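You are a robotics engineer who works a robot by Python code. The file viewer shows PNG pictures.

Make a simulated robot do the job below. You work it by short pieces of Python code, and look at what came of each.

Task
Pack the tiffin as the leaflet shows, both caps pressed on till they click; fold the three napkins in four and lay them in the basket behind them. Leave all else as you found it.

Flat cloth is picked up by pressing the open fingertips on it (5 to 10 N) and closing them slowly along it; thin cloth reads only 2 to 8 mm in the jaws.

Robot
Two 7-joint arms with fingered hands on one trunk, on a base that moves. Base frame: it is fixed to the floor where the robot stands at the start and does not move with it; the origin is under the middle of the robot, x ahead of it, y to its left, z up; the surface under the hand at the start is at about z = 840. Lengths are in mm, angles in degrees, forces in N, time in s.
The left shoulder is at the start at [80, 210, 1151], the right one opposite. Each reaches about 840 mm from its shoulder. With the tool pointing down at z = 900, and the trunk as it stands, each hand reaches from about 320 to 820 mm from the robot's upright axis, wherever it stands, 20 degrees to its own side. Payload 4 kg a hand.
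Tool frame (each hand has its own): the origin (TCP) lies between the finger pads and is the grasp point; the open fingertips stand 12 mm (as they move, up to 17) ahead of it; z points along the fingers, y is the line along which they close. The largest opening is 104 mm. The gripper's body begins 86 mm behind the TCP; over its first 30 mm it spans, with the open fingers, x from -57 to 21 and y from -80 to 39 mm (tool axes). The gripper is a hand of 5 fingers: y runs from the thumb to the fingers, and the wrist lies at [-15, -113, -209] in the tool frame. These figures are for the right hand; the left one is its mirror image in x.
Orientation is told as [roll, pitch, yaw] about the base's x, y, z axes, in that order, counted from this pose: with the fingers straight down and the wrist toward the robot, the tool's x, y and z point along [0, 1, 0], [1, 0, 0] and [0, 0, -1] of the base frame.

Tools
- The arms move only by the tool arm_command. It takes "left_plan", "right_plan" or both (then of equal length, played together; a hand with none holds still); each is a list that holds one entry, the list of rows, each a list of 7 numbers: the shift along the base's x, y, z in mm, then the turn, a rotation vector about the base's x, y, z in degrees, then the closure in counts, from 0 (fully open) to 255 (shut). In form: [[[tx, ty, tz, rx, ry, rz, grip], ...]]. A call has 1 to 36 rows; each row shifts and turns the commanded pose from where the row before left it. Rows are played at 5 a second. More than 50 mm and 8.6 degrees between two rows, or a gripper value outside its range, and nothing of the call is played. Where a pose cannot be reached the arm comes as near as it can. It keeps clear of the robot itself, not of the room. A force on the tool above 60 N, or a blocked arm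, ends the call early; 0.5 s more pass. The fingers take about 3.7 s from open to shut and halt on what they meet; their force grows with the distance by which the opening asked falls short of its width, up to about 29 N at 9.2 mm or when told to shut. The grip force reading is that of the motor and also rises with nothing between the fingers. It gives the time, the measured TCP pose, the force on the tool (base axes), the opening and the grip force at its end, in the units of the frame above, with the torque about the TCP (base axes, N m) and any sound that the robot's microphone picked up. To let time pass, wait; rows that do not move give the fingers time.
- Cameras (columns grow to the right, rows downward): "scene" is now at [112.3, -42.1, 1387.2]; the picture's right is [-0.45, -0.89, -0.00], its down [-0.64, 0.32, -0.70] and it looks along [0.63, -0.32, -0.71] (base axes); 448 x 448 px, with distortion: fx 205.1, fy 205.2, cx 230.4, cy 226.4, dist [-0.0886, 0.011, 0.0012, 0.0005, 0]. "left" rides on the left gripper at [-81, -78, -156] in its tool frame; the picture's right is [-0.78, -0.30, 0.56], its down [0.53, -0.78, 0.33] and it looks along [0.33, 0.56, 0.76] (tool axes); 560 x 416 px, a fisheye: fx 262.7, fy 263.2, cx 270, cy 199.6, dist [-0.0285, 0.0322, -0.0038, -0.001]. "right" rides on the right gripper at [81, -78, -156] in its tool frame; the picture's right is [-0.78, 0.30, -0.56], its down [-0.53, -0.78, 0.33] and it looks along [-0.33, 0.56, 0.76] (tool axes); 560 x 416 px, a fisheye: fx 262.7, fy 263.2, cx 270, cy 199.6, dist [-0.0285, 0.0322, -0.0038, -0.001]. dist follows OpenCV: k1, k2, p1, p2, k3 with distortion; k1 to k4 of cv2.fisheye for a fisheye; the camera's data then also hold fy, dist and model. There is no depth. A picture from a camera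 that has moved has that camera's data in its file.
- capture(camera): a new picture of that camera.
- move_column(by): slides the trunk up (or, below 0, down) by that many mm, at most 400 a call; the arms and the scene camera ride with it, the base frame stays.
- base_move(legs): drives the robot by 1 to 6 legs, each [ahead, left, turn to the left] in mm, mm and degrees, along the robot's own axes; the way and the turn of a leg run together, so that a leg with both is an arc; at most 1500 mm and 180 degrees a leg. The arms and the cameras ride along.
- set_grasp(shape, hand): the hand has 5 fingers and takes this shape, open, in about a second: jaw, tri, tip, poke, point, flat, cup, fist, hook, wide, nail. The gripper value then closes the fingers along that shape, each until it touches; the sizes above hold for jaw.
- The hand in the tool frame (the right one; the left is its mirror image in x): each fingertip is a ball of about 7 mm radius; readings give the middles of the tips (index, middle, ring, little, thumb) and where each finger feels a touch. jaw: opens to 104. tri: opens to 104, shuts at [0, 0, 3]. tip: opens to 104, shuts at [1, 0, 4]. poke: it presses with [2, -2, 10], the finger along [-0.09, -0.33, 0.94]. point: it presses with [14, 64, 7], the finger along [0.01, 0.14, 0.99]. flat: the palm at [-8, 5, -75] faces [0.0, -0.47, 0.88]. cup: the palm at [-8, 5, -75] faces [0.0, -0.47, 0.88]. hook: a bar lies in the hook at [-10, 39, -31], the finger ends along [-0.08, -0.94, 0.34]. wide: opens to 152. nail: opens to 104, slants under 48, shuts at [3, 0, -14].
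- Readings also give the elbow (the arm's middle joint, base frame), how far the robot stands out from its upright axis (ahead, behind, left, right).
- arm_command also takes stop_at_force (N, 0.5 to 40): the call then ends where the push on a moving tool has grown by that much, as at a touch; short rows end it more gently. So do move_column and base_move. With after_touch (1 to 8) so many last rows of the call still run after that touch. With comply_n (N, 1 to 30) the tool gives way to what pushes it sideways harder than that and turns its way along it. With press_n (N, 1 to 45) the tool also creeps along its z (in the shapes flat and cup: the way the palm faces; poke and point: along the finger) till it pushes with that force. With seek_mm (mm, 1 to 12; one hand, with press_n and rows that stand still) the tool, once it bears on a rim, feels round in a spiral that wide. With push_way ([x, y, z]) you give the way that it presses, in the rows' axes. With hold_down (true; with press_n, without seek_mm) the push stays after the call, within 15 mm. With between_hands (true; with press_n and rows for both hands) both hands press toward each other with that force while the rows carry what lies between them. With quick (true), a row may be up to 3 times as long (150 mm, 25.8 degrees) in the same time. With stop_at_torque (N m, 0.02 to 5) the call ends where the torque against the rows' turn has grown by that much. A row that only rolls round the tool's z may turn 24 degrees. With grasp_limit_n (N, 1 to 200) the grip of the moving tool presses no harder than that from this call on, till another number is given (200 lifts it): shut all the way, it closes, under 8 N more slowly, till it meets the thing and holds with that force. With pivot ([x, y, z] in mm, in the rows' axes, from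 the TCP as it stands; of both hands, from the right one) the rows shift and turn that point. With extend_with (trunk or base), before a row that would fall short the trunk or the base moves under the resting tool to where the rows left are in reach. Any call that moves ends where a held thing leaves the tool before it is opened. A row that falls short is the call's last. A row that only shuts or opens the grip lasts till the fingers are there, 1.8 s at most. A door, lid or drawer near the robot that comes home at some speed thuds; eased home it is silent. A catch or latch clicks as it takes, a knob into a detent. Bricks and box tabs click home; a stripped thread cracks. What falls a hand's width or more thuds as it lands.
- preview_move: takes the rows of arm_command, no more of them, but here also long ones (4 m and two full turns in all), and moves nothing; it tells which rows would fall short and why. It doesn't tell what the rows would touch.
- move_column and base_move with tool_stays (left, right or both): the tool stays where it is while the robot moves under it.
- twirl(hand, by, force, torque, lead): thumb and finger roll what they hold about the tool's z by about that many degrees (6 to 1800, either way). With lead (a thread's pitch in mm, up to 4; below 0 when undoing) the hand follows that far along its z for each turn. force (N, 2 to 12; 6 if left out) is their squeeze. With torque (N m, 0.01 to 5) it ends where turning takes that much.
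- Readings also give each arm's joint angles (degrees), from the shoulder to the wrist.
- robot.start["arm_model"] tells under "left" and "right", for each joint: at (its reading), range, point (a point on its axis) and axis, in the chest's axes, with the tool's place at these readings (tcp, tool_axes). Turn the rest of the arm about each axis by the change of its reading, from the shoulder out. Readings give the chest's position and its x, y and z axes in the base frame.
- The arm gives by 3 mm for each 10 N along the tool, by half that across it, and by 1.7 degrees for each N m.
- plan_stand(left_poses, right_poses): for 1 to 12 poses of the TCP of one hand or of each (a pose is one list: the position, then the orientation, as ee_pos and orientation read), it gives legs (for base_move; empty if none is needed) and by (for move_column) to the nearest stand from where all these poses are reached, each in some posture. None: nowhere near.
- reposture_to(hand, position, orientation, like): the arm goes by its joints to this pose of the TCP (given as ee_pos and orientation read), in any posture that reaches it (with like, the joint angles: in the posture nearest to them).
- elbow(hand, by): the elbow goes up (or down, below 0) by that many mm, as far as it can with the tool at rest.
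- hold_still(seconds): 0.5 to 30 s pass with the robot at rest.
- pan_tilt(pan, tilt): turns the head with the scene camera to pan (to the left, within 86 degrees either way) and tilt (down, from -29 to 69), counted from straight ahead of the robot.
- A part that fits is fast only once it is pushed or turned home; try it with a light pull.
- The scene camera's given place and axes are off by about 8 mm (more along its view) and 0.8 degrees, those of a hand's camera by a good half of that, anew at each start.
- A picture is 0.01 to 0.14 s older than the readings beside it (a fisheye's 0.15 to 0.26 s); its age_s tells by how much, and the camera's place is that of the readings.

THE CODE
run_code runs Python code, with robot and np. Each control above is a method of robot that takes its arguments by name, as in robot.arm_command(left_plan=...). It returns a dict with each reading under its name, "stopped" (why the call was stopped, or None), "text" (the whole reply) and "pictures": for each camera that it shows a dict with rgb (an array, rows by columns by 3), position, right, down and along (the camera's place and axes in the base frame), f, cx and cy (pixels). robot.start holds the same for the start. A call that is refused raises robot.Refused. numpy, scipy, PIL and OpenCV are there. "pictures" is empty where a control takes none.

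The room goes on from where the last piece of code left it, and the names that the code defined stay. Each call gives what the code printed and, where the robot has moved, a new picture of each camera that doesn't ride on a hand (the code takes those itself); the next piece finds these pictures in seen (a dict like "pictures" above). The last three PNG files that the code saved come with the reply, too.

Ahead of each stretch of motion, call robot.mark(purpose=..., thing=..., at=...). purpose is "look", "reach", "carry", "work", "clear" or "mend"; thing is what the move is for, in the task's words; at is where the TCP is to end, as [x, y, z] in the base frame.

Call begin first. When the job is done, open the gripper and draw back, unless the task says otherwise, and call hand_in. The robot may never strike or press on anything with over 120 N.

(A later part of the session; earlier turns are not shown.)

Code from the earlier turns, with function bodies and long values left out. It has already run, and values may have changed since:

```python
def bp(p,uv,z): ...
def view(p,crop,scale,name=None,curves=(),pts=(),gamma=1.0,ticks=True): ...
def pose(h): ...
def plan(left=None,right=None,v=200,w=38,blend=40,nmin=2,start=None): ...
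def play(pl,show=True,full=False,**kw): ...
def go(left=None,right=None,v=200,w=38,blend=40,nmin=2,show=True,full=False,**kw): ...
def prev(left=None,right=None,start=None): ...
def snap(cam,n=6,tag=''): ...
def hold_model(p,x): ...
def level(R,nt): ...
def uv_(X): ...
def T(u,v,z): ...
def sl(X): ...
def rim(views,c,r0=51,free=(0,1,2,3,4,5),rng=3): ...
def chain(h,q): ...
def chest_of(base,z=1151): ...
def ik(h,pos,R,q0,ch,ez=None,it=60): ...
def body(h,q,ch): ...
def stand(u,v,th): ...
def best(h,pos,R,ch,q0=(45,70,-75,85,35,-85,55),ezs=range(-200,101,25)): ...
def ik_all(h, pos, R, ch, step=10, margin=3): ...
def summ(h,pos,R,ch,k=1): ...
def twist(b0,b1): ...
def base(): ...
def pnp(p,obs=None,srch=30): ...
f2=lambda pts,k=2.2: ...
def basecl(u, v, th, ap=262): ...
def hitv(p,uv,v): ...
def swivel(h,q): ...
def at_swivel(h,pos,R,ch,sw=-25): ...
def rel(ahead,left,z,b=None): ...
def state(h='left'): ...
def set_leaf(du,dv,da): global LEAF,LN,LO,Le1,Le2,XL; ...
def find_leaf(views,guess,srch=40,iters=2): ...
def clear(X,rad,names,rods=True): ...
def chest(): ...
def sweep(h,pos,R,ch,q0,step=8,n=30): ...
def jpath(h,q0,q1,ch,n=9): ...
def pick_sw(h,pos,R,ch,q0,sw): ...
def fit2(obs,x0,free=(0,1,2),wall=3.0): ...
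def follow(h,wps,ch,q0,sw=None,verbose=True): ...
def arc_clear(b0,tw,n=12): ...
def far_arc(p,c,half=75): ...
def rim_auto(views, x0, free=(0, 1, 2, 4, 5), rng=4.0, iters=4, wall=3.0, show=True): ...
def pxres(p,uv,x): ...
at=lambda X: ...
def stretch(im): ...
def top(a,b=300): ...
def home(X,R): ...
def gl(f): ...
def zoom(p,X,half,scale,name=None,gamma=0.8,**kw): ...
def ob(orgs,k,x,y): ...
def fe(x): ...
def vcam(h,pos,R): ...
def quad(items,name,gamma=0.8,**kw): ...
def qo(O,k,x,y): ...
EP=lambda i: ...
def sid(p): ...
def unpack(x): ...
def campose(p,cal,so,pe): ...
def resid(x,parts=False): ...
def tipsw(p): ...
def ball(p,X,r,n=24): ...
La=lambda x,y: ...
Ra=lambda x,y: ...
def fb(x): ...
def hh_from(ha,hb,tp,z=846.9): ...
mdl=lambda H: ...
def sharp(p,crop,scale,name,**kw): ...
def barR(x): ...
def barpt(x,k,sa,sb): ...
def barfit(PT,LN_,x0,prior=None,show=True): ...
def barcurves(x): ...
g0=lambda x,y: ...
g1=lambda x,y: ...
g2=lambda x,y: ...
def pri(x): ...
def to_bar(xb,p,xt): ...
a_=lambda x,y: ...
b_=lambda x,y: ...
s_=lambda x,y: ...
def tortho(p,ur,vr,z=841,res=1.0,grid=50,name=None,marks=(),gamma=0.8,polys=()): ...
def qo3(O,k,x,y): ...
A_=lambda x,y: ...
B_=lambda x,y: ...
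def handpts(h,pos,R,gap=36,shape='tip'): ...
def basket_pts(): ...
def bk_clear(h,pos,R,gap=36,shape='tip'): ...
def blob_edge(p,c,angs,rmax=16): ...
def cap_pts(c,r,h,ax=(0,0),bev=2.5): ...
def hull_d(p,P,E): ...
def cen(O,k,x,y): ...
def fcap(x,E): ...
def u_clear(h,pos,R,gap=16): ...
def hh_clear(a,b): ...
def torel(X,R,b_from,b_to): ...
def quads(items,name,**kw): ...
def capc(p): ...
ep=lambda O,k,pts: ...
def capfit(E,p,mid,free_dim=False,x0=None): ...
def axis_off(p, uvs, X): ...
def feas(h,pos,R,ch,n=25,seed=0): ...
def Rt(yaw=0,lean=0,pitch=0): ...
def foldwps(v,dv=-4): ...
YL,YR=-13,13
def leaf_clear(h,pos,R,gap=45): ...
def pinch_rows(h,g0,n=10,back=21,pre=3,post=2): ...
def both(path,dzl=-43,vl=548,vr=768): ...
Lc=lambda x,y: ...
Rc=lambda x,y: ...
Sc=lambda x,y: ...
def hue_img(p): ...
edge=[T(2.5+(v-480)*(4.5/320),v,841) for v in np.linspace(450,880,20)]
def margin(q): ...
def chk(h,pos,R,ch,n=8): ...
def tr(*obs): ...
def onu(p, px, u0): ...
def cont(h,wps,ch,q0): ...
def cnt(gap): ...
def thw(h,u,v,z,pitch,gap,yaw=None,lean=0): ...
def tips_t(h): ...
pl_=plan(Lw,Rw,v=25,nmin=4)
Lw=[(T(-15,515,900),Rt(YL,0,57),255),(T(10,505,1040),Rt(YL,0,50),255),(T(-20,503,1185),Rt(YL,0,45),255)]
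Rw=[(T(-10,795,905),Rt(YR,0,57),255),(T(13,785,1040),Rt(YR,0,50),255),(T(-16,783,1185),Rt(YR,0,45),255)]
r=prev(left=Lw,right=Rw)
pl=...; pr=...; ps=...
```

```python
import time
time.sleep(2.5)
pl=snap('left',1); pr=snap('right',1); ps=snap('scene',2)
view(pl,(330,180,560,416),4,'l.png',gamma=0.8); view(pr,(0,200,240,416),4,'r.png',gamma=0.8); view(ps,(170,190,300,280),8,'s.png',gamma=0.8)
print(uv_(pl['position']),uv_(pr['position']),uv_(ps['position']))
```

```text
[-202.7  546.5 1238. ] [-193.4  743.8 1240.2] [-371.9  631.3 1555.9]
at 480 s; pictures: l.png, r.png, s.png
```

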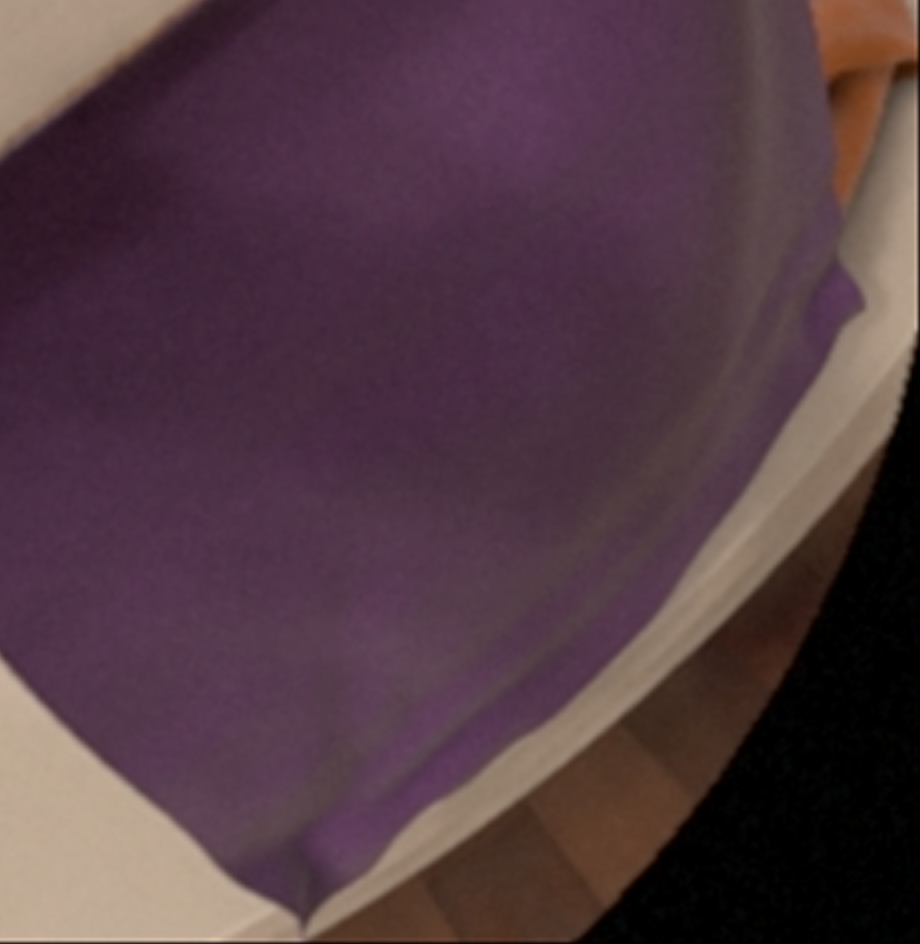

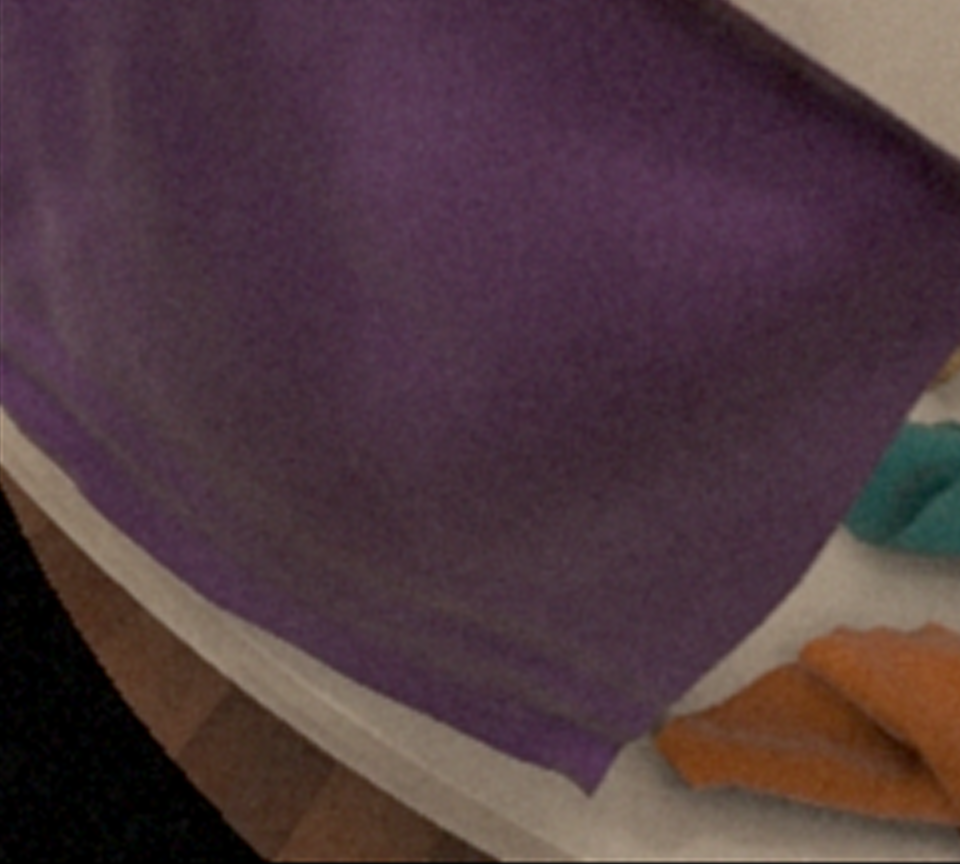

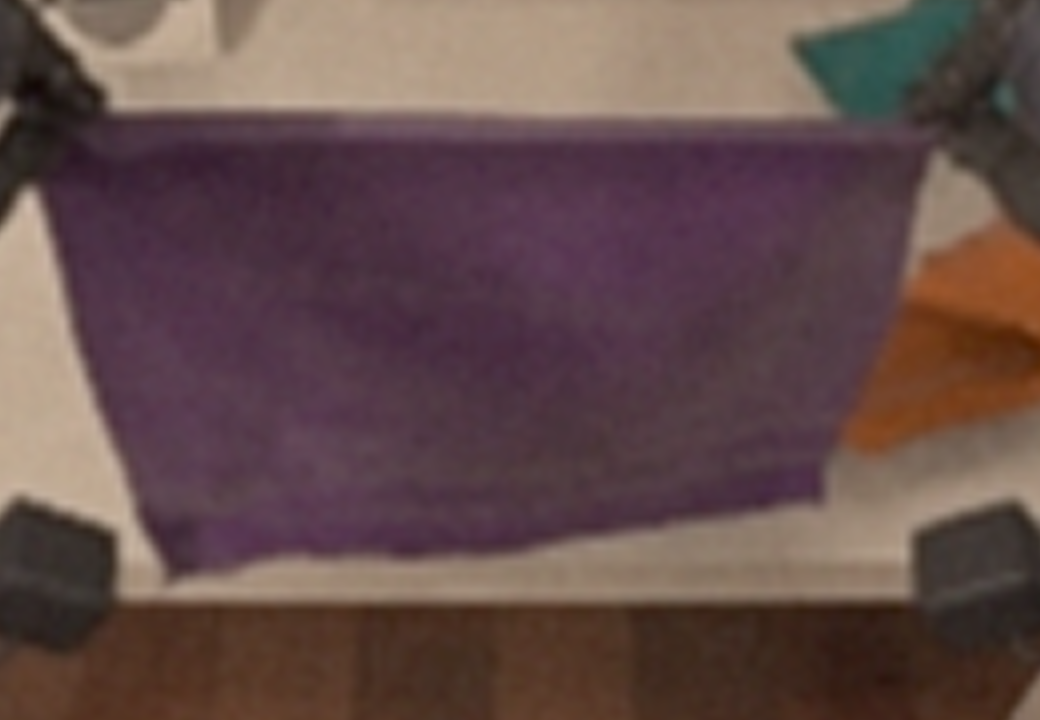

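```python
print('R',tr((pl,(330+865/4,180+305/4)),(pr,(592/4,200+797/4))),tr((pl,(330+865/4,180+305/4)),(pr,(592/4,200+797/4)),(ps,(170+824/8,190+504/8))))
print('L',tr((pl,(330+304/4,180+936/4)),(ps,(170+166/8,190+582/8))))
print(np.round(uv_(pose('left')[0]),1),np.round(uv_(pose('right')[0]),1))
```

```text
R (array([  7.5, 800.1, 889.8]), [array([0.1, 0.1]), array([ 0. , -0.1])]) (array([  8.8, 800. , 890.6]), [array([-0.6, -0.5]), array([ 0.5, -1. ]), array([0.1, 0.8])])
L (array([-62.9, 508.4, 947.1]), [array([ 0.1, -2.1]), array([-0.4,  0.7])])
[ -20.   502.7 1185.7] [ -16.5  783.4 1185. ]
at 480 s; pictures: none, as the robot has not moved
```

```python
def pair(path,vl,vr,du=3,g=255):
    return [(T(u,vl,z),Rt(YL,0,p),g) for u,z,p in path],[(T(u+du,vr,z),Rt(YR,0,p),g) for u,z,p in path]
Lw,Rw=pair([(-46,1145,45),(-42,1103,45),(20,1099,45),(83,1073,45)],503,783)
r=prev(left=Lw,right=Rw)
if r['text'].startswith('every row'):
    robot.mark(purpose='work',thing='fold the purple napkin in half',at=list(map(float,Lw[-1][0])))
    go(left=Lw,right=Rw,v=70,blend=25)
    time.sleep(1.0)
    pl=snap('left',1); pr=snap('right',1); ps=snap('scene',2)
    view(pl,(0,0,560,416),2,'l.png',gamma=0.8,curves=[edge]); view(pr,(0,0,560,416),2,'r.png',gamma=0.8,curves=[edge]); view(ps,(165,180,305,290),7,'s.png',gamma=0.8,curves=[edge])
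```

```text
every row is in reach
left fingertips at the last pose, as now bent (base frame): [[439.0, -414.0, 1070.0], [450.0, -396.0, 1070.0], [408.0, -361.0, 1116.0], [409.0, -348.0, 1118.0], [440.0, -403.0, 1064.0]]
right fingertips at the last pose, as now bent (base frame): [[383.0, -669.0, 1071.0], [384.0, -687.0, 1071.0], [331.0, -703.0, 1116.0], [326.0, -715.0, 1120.0], [379.0, -678.0, 1066.0]]
  > left joints allow a turn about the tool's z of: [300.0, 0.0]
  > right joints allow a turn about the tool's z of: [0.0, -300.0]
left pos [440.8, -405.1, 1072.5] ori [0.1, -44.8, -26.1] F [-0.4, 3.6, 2.2] T [0.01, 0.52, -0.21] gap 0.0 gf 14.1
right pos [379.2, -677.7, 1072.6] ori [-0.1, -44.9, -0.3] F [-1.3, 2.5, -0.7] T [-0.18, -0.18, -0.02] gap 0.0 gf 14.6
t 484.8 base [-136.7, -401.0, -13.3] chest [-139.2, -404.4, 1322.9]
at 485 s; pictures: scene, l.png, r.png, s.png
```

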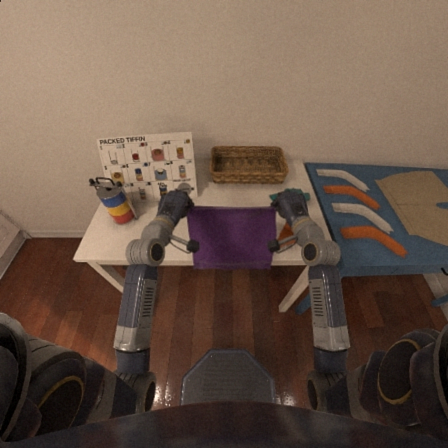

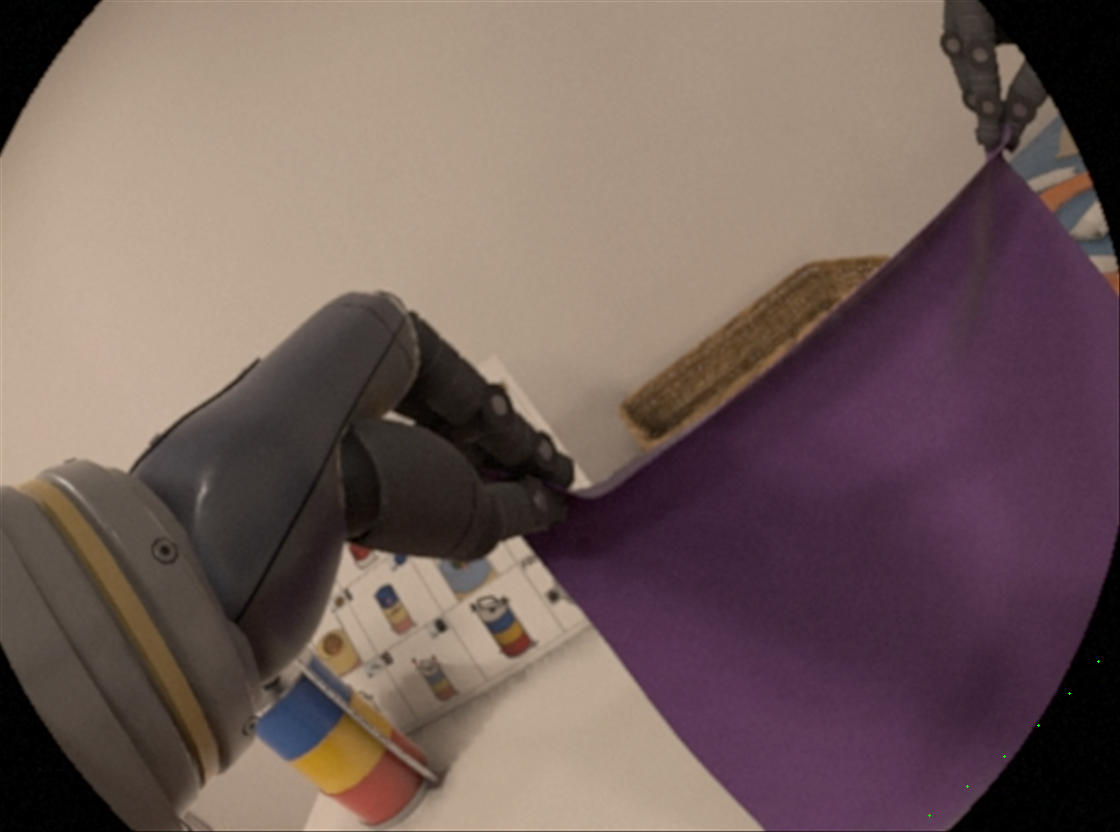

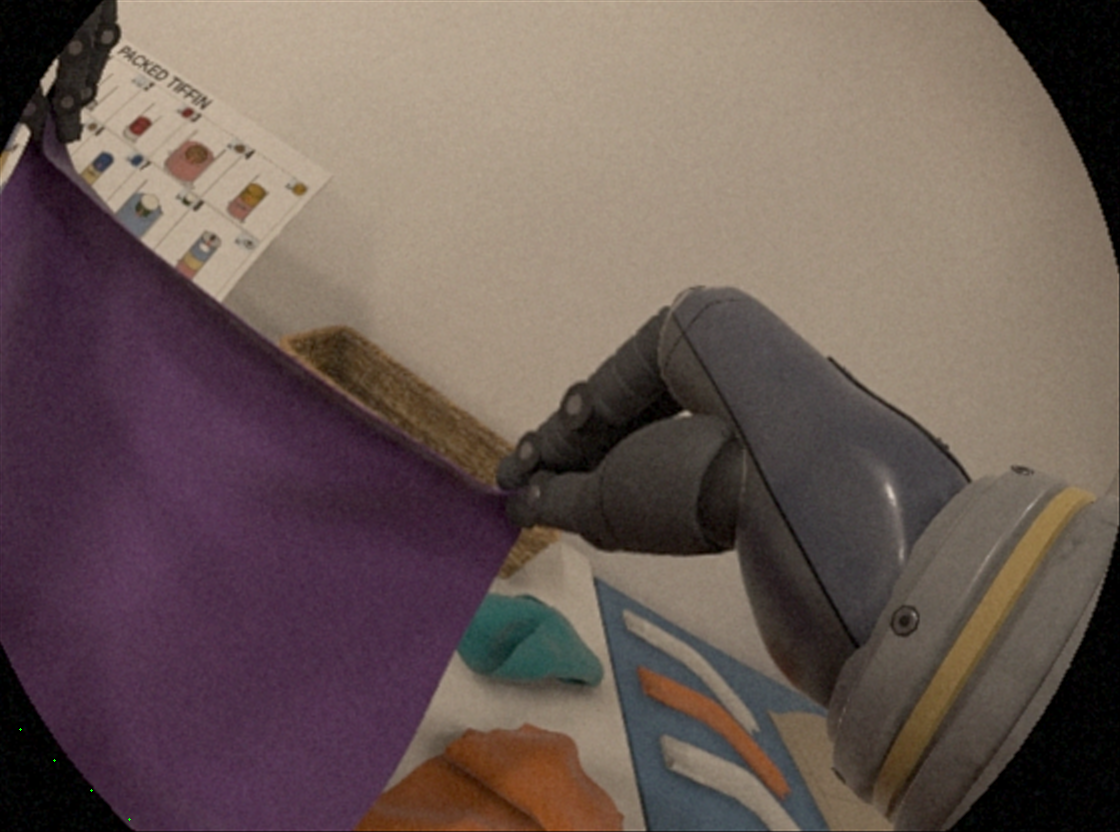

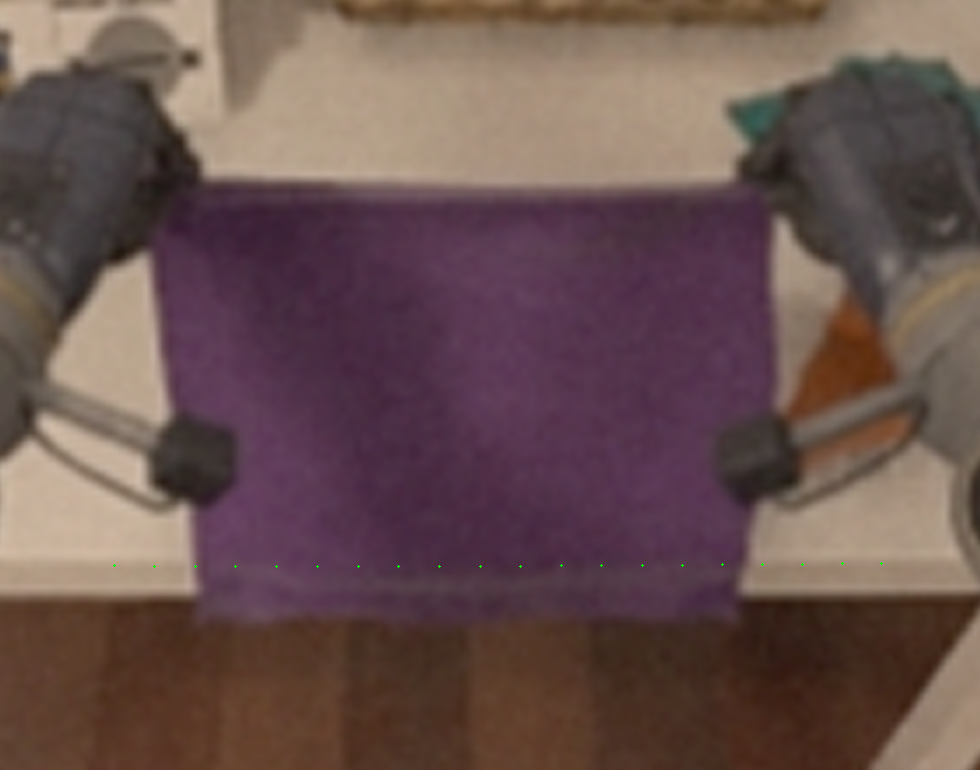

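```python
Lw,Rw=pair([(120,1060,45),(143,1015,45),(144,968,45),(110,940,43),(72,915,40)],503,783)
r=prev(left=Lw,right=Rw)
if r['text'].startswith('every row'):
    go(left=Lw,right=Rw,v=70,blend=12)
    time.sleep(0.5)
    pl=snap('left',2); pr=snap('right',2); ps=snap('scene',2)
    view(pl,(0,0,560,416),2,'l.png',gamma=0.8,curves=[edge]); view(pr,(0,0,560,416),2,'r.png',gamma=0.8,curves=[edge]); view(ps,(165,180,305,290),7,'s.png',gamma=0.8,curves=[edge])
```

```text
every row is in reach
left fingertips at the last pose, as now bent (base frame): [[428.0, -411.0, 912.0], [439.0, -394.0, 911.0], [401.0, -359.0, 963.0], [402.0, -347.0, 964.0], [428.0, -401.0, 907.0]]
right fingertips at the last pose, as now bent (base frame): [[372.0, -667.0, 912.0], [373.0, -685.0, 912.0], [324.0, -700.0, 962.0], [319.0, -712.0, 966.0], [367.0, -676.0, 909.0]]
  > left joints allow a turn about the tool's z of: [300.0, 0.0]
  > right joints allow a turn about the tool's z of: [100.0, -290.0]
left pos [430.3, -401.7, 915.0] ori [-0.1, -40.1, -26.4] F [0.0, 3.6, 2.8] T [0.12, 0.49, -0.28] gap 0.0 gf 13.8
right pos [368.4, -675.4, 915.6] ori [-0.2, -40.0, -0.2] F [0.3, 1.8, -0.9] T [-0.25, -0.08, 0.12] gap 0.0 gf 14.7
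t 489.3 base [-136.7, -401.0, -13.3] chest [-139.2, -404.1, 1322.3]
at 489 s; pictures: scene, l.png, r.png, s.png
```

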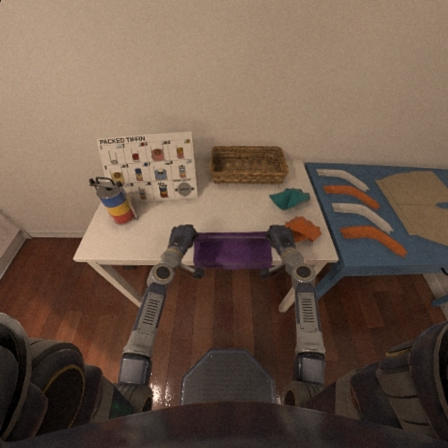

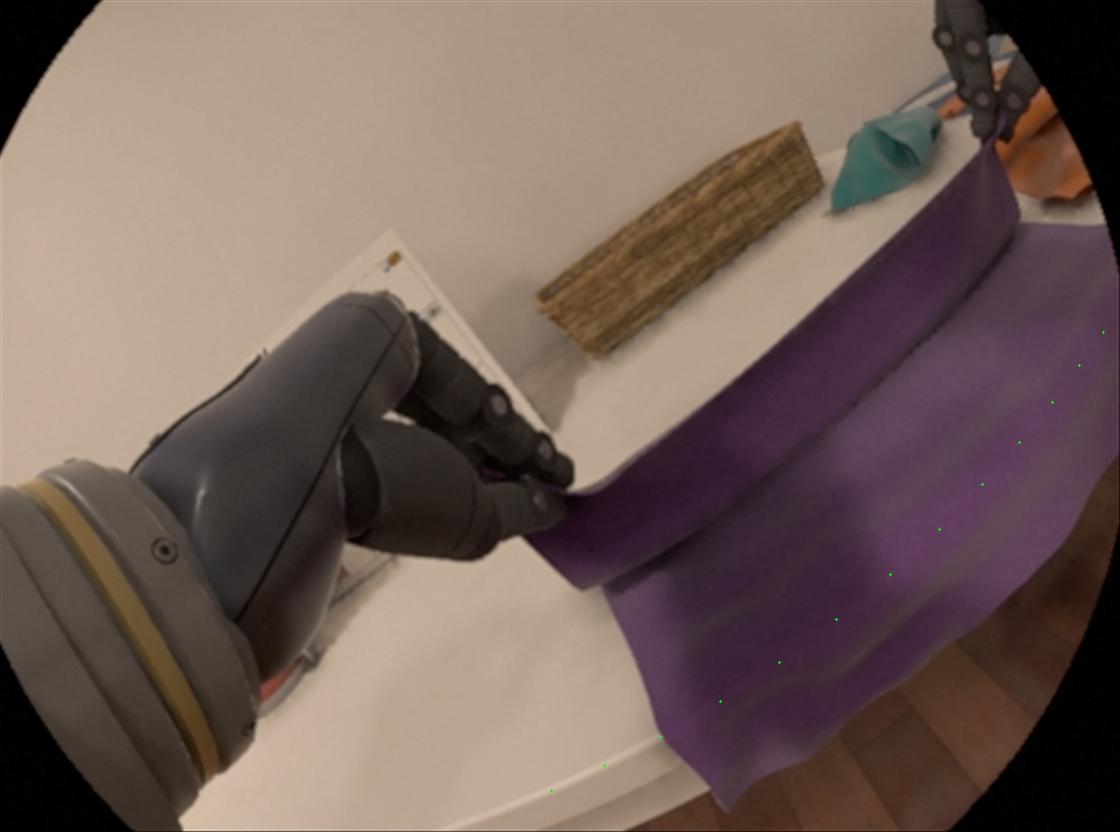

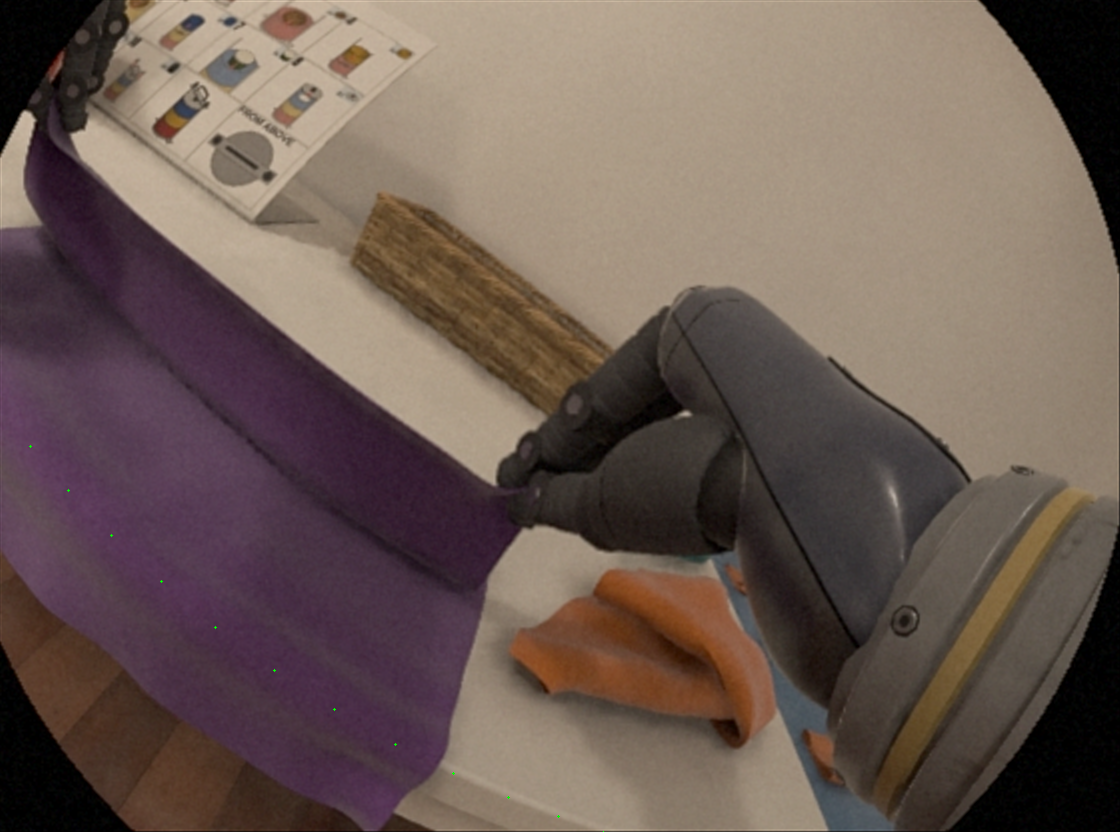

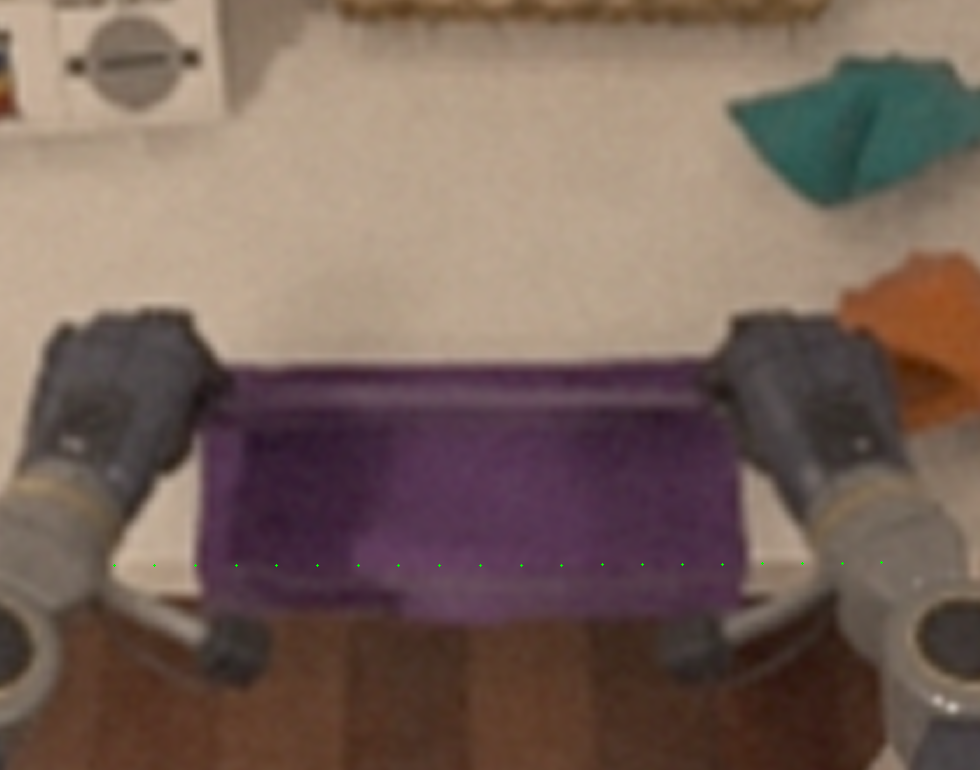

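```python
def onv(p,px,v0):
    A=np.array(uv_(bp(p,px,700.)));B=np.array(uv_(p['position']))
    t=(v0-B[1])/(A[1]-B[1]); return np.round(B+t*(A-B),1)
def onz(p,px,z): return np.round(uv_(bp(p,px,z)),1)
print('L side',onz(pl,(659/2,728/2),844),onz(pl,(640/2,665/2),844),onz(pl,(608/2,600/2),844))
print('R side',onz(pr,(447/2,745/2),844),onz(pr,(463/2,675/2),844),onz(pr,(486/2,595/2),844))
for z in (830,815,800,785): print(z,'L',onz(pl,(727/2,812/2),z),'R',onz(pr,(372/2,836/2),z),'mid L',onz(pl,(960/2,637/2),z),'mid R',onz(pr,(150/2,693/2),z),'scene',onz(ps,(165+450/7,180+621/7),z),onz(ps,(165+650/7,180+615/7),z),onz(ps,(165+300/7,180+612/7),z))
print('fold',[onz(ps,(165+x/7,180+y/7),858) for x,y in ((250,366),(470,365),(690,359))])
view(ps,(180,255,285,285),10,'s.png',gamma=0.7,curves=[edge])
```

```text
L side [  3.9 496.4 844. ] [ 36.1 496.3 844. ] [ 84.  490.5 844. ]
R side [ 15.1 806.3 844. ] [ 51.3 806.2 844. ] [108.7 808.3 844. ]
830 L [-29.9 504.4 830. ] R [-23.4 795.4 830. ] mid L [-26.  589.9 830. ] mid R [-22.8 717.8 830. ] scene [-24.  637.3 830. ] [-19.4 748.1 830. ] [-19.6 554.4 830. ]
815 L [-22.4 500.2 815. ] R [-16.4 800.5 815. ] mid L [-18.1 594.  815. ] mid R [-15.8 715.6 815. ] scene [-16.8 637.5 815. ] [-12.2 750.5 815. ] [-12.4 552.9 815. ]
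800 L [-14.9 495.9 800. ] R [ -9.4 805.7 800. ] mid L [-10.2 598.2 800. ] mid R [ -8.7 713.3 800. ] scene [ -9.6 637.6 800. ] [ -4.9 753.  800. ] [ -5.1 551.3 800. ]
785 L [ -7.4 491.6 785. ] R [ -2.3 810.9 785. ] mid L [ -2.3 602.4 785. ] mid R [ -1.6 711.  785. ] scene [ -2.4 637.7 785. ] [  2.4 755.4 785. ] [  2.2 549.7 785. ]
fold [array([126.8, 516.7, 858. ]), array([129.4, 648.1, 858. ]), array([135.8, 780.8, 858. ])]
at 489 s; pictures: s.png
```

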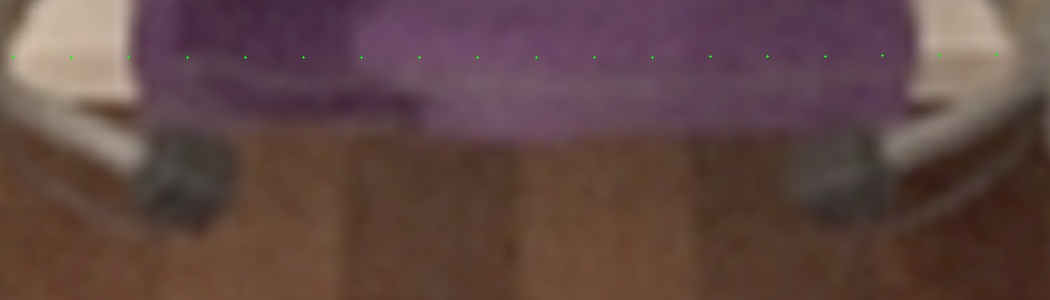

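```python
Lw,Rw=pair([(62,944,42),(10,893,50),(-31,853,57)],510,790,du=4)
r=prev(left=Lw,right=Rw)
if r['text'].startswith('every row'):
    go(left=Lw,right=Rw,v=60,blend=15)
    pl=snap('left',2); pr=snap('right',2); ps=snap('scene',3)
    view(pl,(0,0,560,416),2,'l.png',gamma=0.8,curves=[edge]); view(pr,(0,0,560,416),2,'r.png',gamma=0.8,curves=[edge]); view(ps,(165,200,305,300),7,'s.png',gamma=0.8,curves=[edge])
```

```text
every row is in reach
left fingertips at the last pose, as now bent (base frame): [[327.0, -395.0, 852.0], [337.0, -378.0, 851.0], [288.0, -337.0, 885.0], [289.0, -325.0, 886.0], [328.0, -385.0, 845.0]]
right fingertips at the last pose, as now bent (base frame): [[272.0, -650.0, 851.0], [273.0, -668.0, 851.0], [211.0, -683.0, 885.0], [205.0, -695.0, 887.0], [268.0, -659.0, 846.0]]
  > left joints allow a turn about the tool's z of: [150.0, -30.0]
  > right joints allow a turn about the tool's z of: [190.0, -120.0]
left pos [328.1, -384.9, 852.4] ori [0.2, -57.0, -26.6] F [0.2, 3.7, 3.7] T [0.4, 0.67, -0.33] gap 0.0 gf 13.4
right pos [267.3, -658.5, 852.9] ori [0.5, -56.6, -0.9] F [0.3, 1.9, 1.0] T [0.01, 0.24, 0.15] gap 0.0 gf 13.6
t 493.0 base [-136.7, -401.0, -13.3] chest [-140.0, -404.0, 1322.6]
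at 494 s; pictures: scene, l.png, r.png, s.png
```

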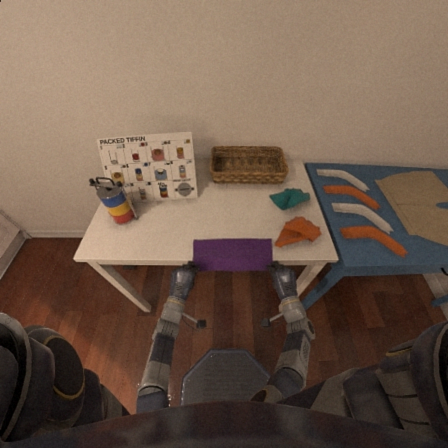

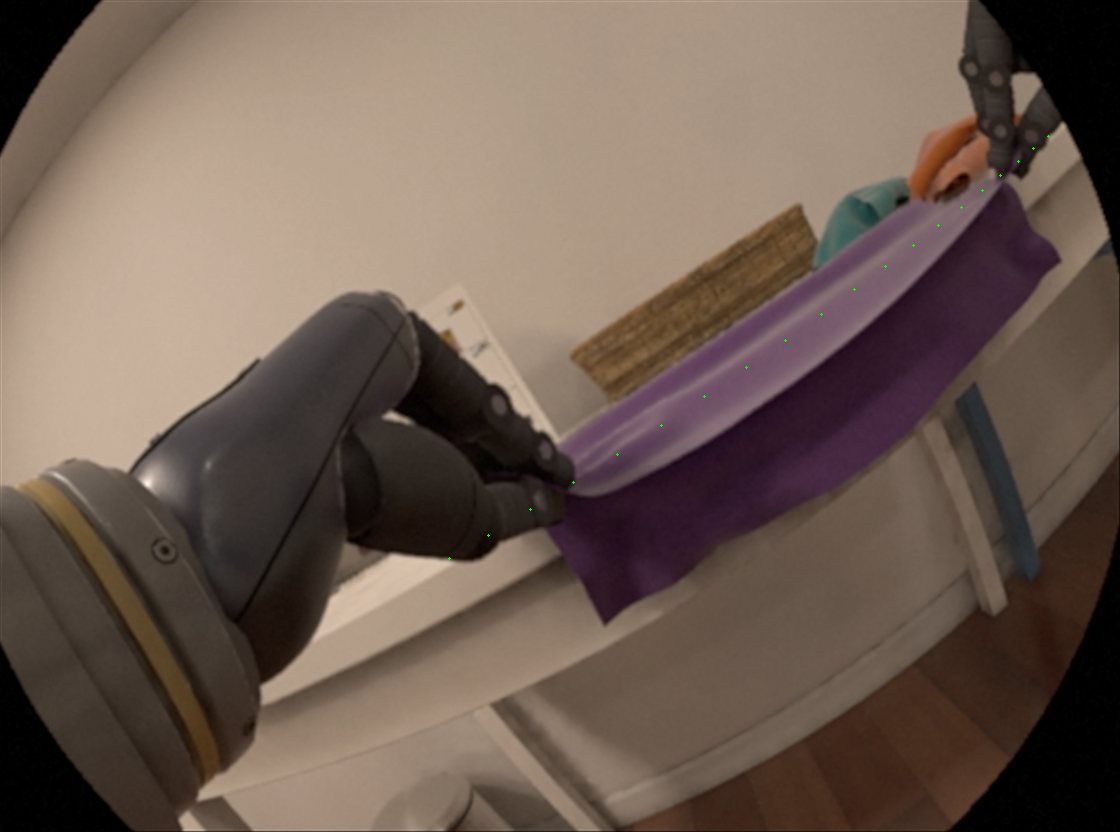

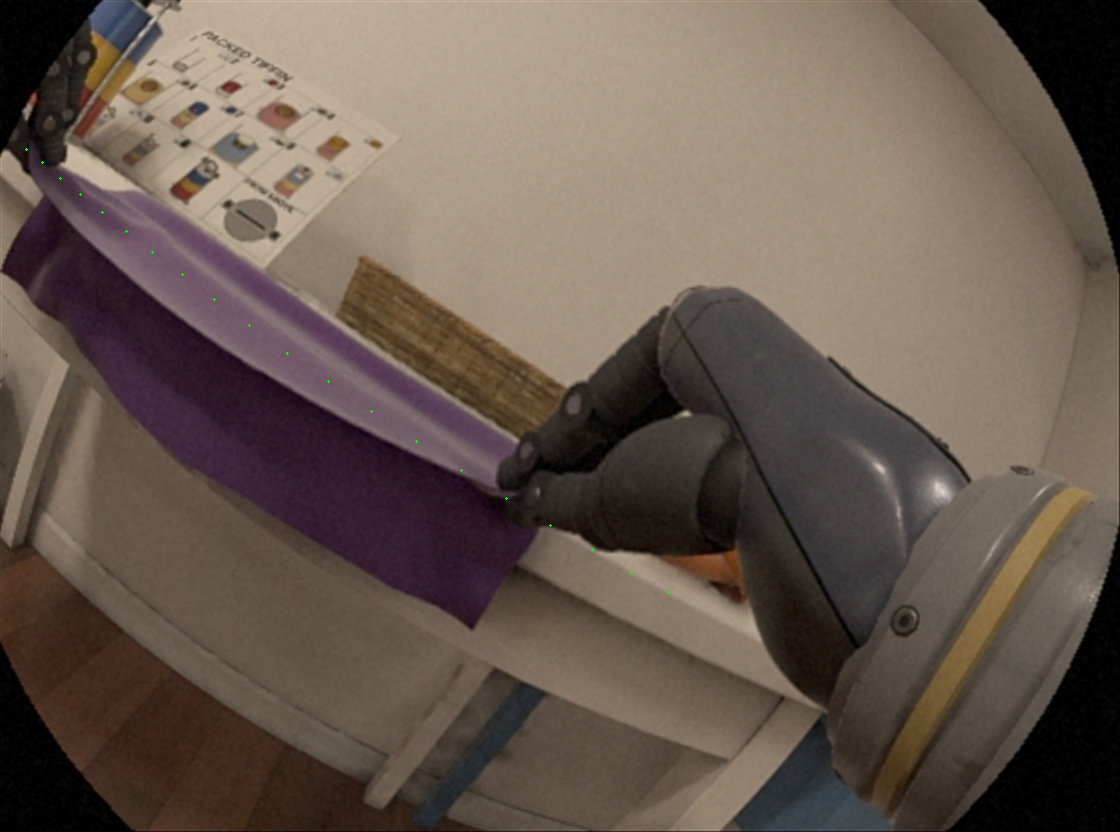

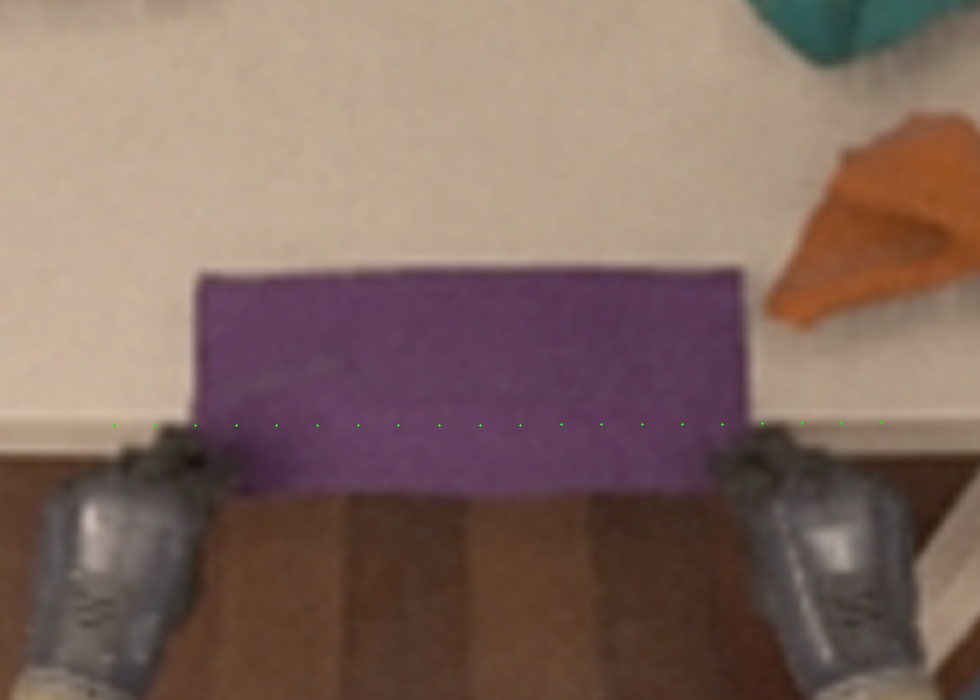

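```python
print('Lc',tr((pl,(605/2,626/2)),(pr,(0.5,271/2))))
print('Rc',tr((pl,(1061/2,261/2)),(pr,(473/2,631/2))))
print('fold',[onz(ps,(165+x/7,200+y/7),853) for x,y in ((199,276),(470,269),(743,269))])
print('top edge scene',[onz(ps,(165+x/7,200+y/7),840) for x,y in ((260,493),(470,497),(680,493))])
for u in (-35,-42,-50): print(u,'top edge',onu(pl,(800/2,380/2),u),onu(pr,(300/2,392/2),u))
for u in (-5,-12,-20): print(u,'low edge',onu(pl,(830/2,492/2),u),onu(pl,(900/2,437/2),u),onu(pr,(215/2,480/2),u),onu(pr,(300/2,530/2),u))
```

```text
Lc (array([ -6.2, 495.8, 780.4]), [array([-0.7, -1.2]), array([-0.7,  0.9])])
Rc (array([ -7. , 806.8, 784.9]), [array([-0.4, -0.4]), array([-0.3,  0.7])])
fold [array([ 93.9, 489. , 853. ]), array([101.2, 648.2, 853. ]), array([103.2, 810.3, 853. ])]
top edge scene [array([-37.4, 534.7, 840. ]), array([-38.3, 648.2, 840. ]), array([-35.1, 762.2, 840. ])]
-35 top edge [-35.  614.2 830.2] [-35.  702.  838.7]
-42 top edge [-42.  611.9 831.6] [-42.  703.9 840.2]
-50 top edge [-50.  609.2 833.2] [-50.  706.2 841.8]
-5 low edge [ -5.  611.4 774.1] [ -5.  654.7 773.9] [ -5.  678.5 777.9] [ -5.  722.5 782.9]
-12 low edge [-12.  609.5 777.2] [-12.  651.4 776.9] [-12.  681.  781.2] [-12.  723.5 786. ]
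-20 low edge [-20.  607.3 780.7] [-20.  647.6 780.4] [-20.  683.8 785. ] [-20.  724.6 789.6]
at 494 s; pictures: none, as the robot has not moved
```

```python
Lw,Rw=pair([(30,912,50),(100,988,45),(132,1060,45)],510,790,du=4)
r=prev(left=Lw,right=Rw)
if r['text'].startswith('every row'):
    robot.mark(purpose='mend',thing='purple napkin, even up the first fold',at=list(map(float,Lw[-1][0])))
    go(left=Lw,right=Rw,v=90,blend=30)
    time.sleep(0.7)
    pl=snap('left',1); pr=snap('right',1); ps=snap('scene',3)
    view(pl,(0,0,560,416),2,'l.png',gamma=0.8,curves=[edge]); view(pr,(0,0,560,416),2,'r.png',gamma=0.8,curves=[edge]); view(ps,(165,180,305,290),7,'s.png',gamma=0.8,curves=[edge])
```

```text
every row is in reach
left fingertips at the last pose, as now bent (base frame): [[485.0, -432.0, 1058.0], [495.0, -415.0, 1058.0], [454.0, -379.0, 1104.0], [455.0, -366.0, 1105.0], [485.0, -422.0, 1052.0]]
right fingertips at the last pose, as now bent (base frame): [[430.0, -688.0, 1058.0], [431.0, -706.0, 1058.0], [377.0, -721.0, 1103.0], [372.0, -733.0, 1106.0], [425.0, -697.0, 1053.0]]
  > left joints allow a turn about the tool's z of: [290.0, 0.0]
  > right joints allow a turn about the tool's z of: [280.0, -290.0]
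left pos [486.4, -423.4, 1060.6] ori [0.4, -45.1, -26.6] F [-1.2, 2.8, 0.8] T [-0.11, 0.2, -0.32] gap 0.0 gf 14.0
right pos [425.9, -696.7, 1060.5] ori [-0.1, -45.2, -0.3] F [-0.8, 2.8, -1.8] T [-0.23, -0.03, -0.04] gap 0.0 gf 14.0
t 497.4 base [-136.7, -401.0, -13.3] chest [-138.7, -404.6, 1322.5]
at 498 s; pictures: scene, l.png, r.png, s.png
```

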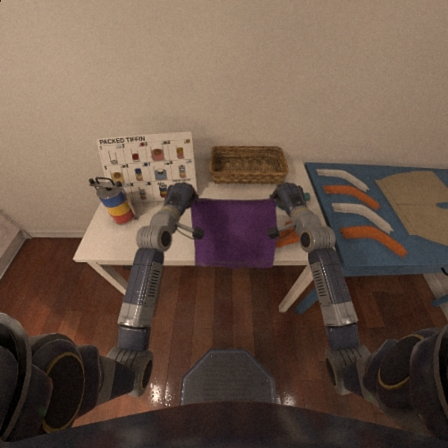

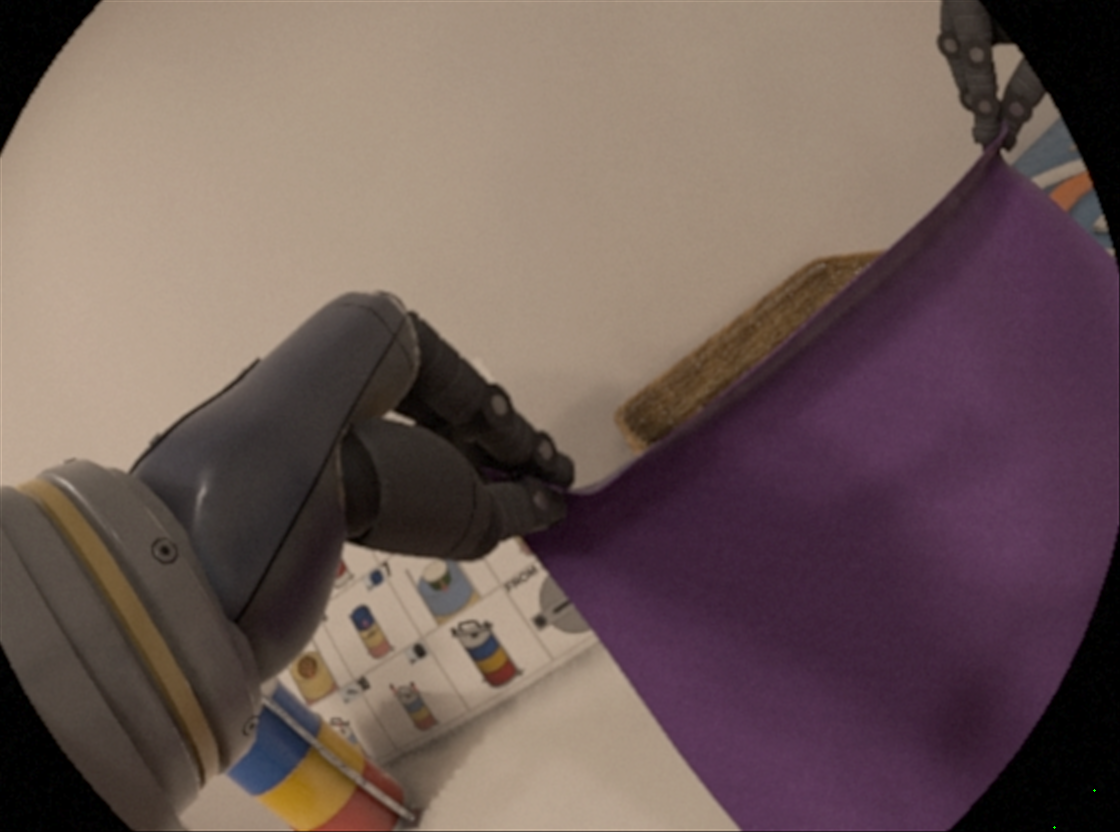

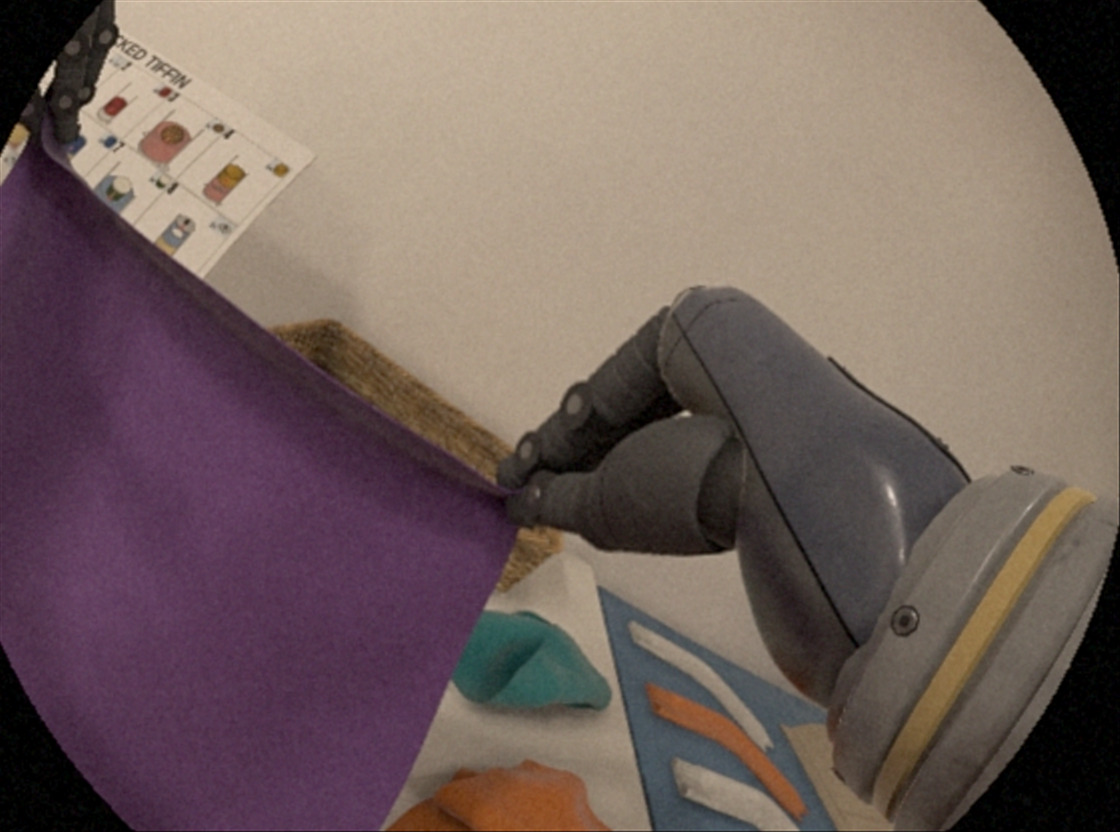

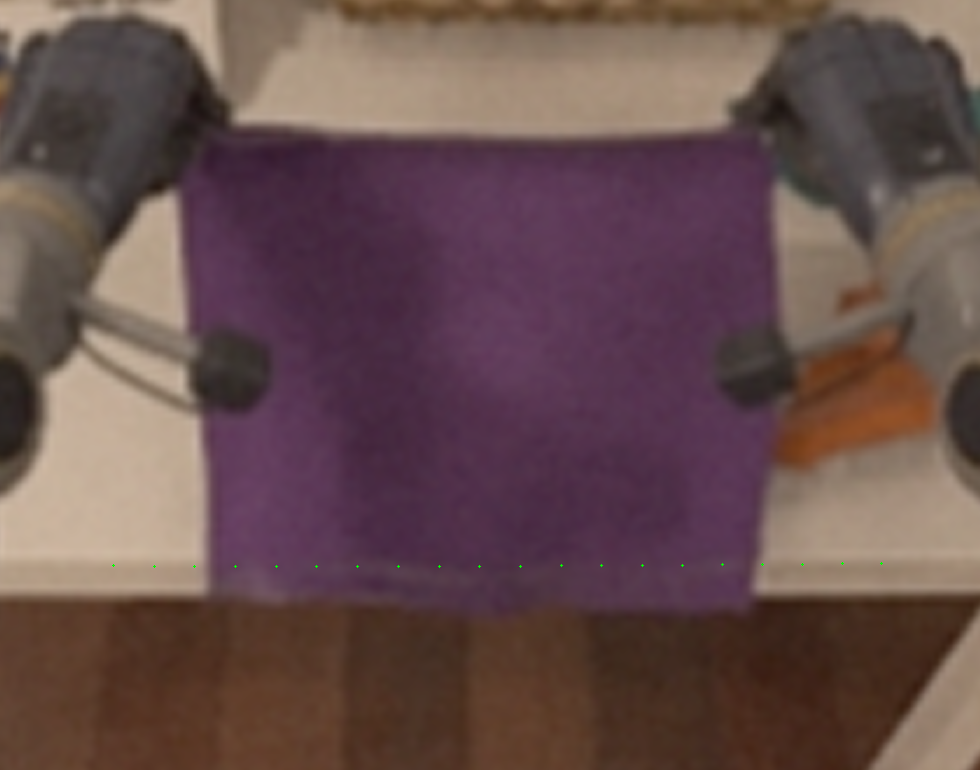

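```python
Lw,Rw=pair([(137,1020,45),(124,991,45),(62,934,40)],512,792,du=1)
r=prev(left=Lw,right=Rw)
if r['text'].startswith('every row'):
    robot.mark(purpose='work',thing='fold the purple napkin in half',at=list(map(float,T(-13,512,852))))
    go(left=Lw,right=Rw,v=65,blend=12)
    pl=snap('left',2); pr=snap('right',2); ps=snap('scene',3)
    view(pl,(0,0,560,416),2,'l.png',gamma=0.8,curves=[edge]); view(pr,(0,0,560,416),2,'r.png',gamma=0.8,curves=[edge]); view(ps,(165,180,305,290),7,'s.png',gamma=0.8,curves=[edge])
```

```text
every row is in reach
left fingertips at the last pose, as now bent (base frame): [[417.0, -417.0, 931.0], [427.0, -400.0, 930.0], [390.0, -365.0, 982.0], [391.0, -353.0, 983.0], [416.0, -407.0, 926.0]]
right fingertips at the last pose, as now bent (base frame): [[358.0, -672.0, 931.0], [359.0, -690.0, 931.0], [310.0, -706.0, 981.0], [305.0, -718.0, 985.0], [353.0, -681.0, 927.0]]
  > left joints allow a turn about the tool's z of: [300.0, 0.0]
  > right joints allow a turn about the tool's z of: [0.0, -300.0]
left pos [419.4, -409.2, 933.7] ori [-0.4, -39.9, -26.4] F [-0.2, 3.6, 2.5] T [0.02, 0.49, -0.23] gap 0.0 gf 13.5
right pos [354.2, -681.2, 933.2] ori [0.1, -40.2, -0.5] F [2.1, 1.8, 1.0] T [-0.19, 0.4, 0.17] gap 0.0 gf 13.6
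t 501.4 base [-136.7, -401.0, -13.3] chest [-139.4, -404.5, 1322.0]
at 501 s; pictures: scene, l.png, r.png, s.png
```

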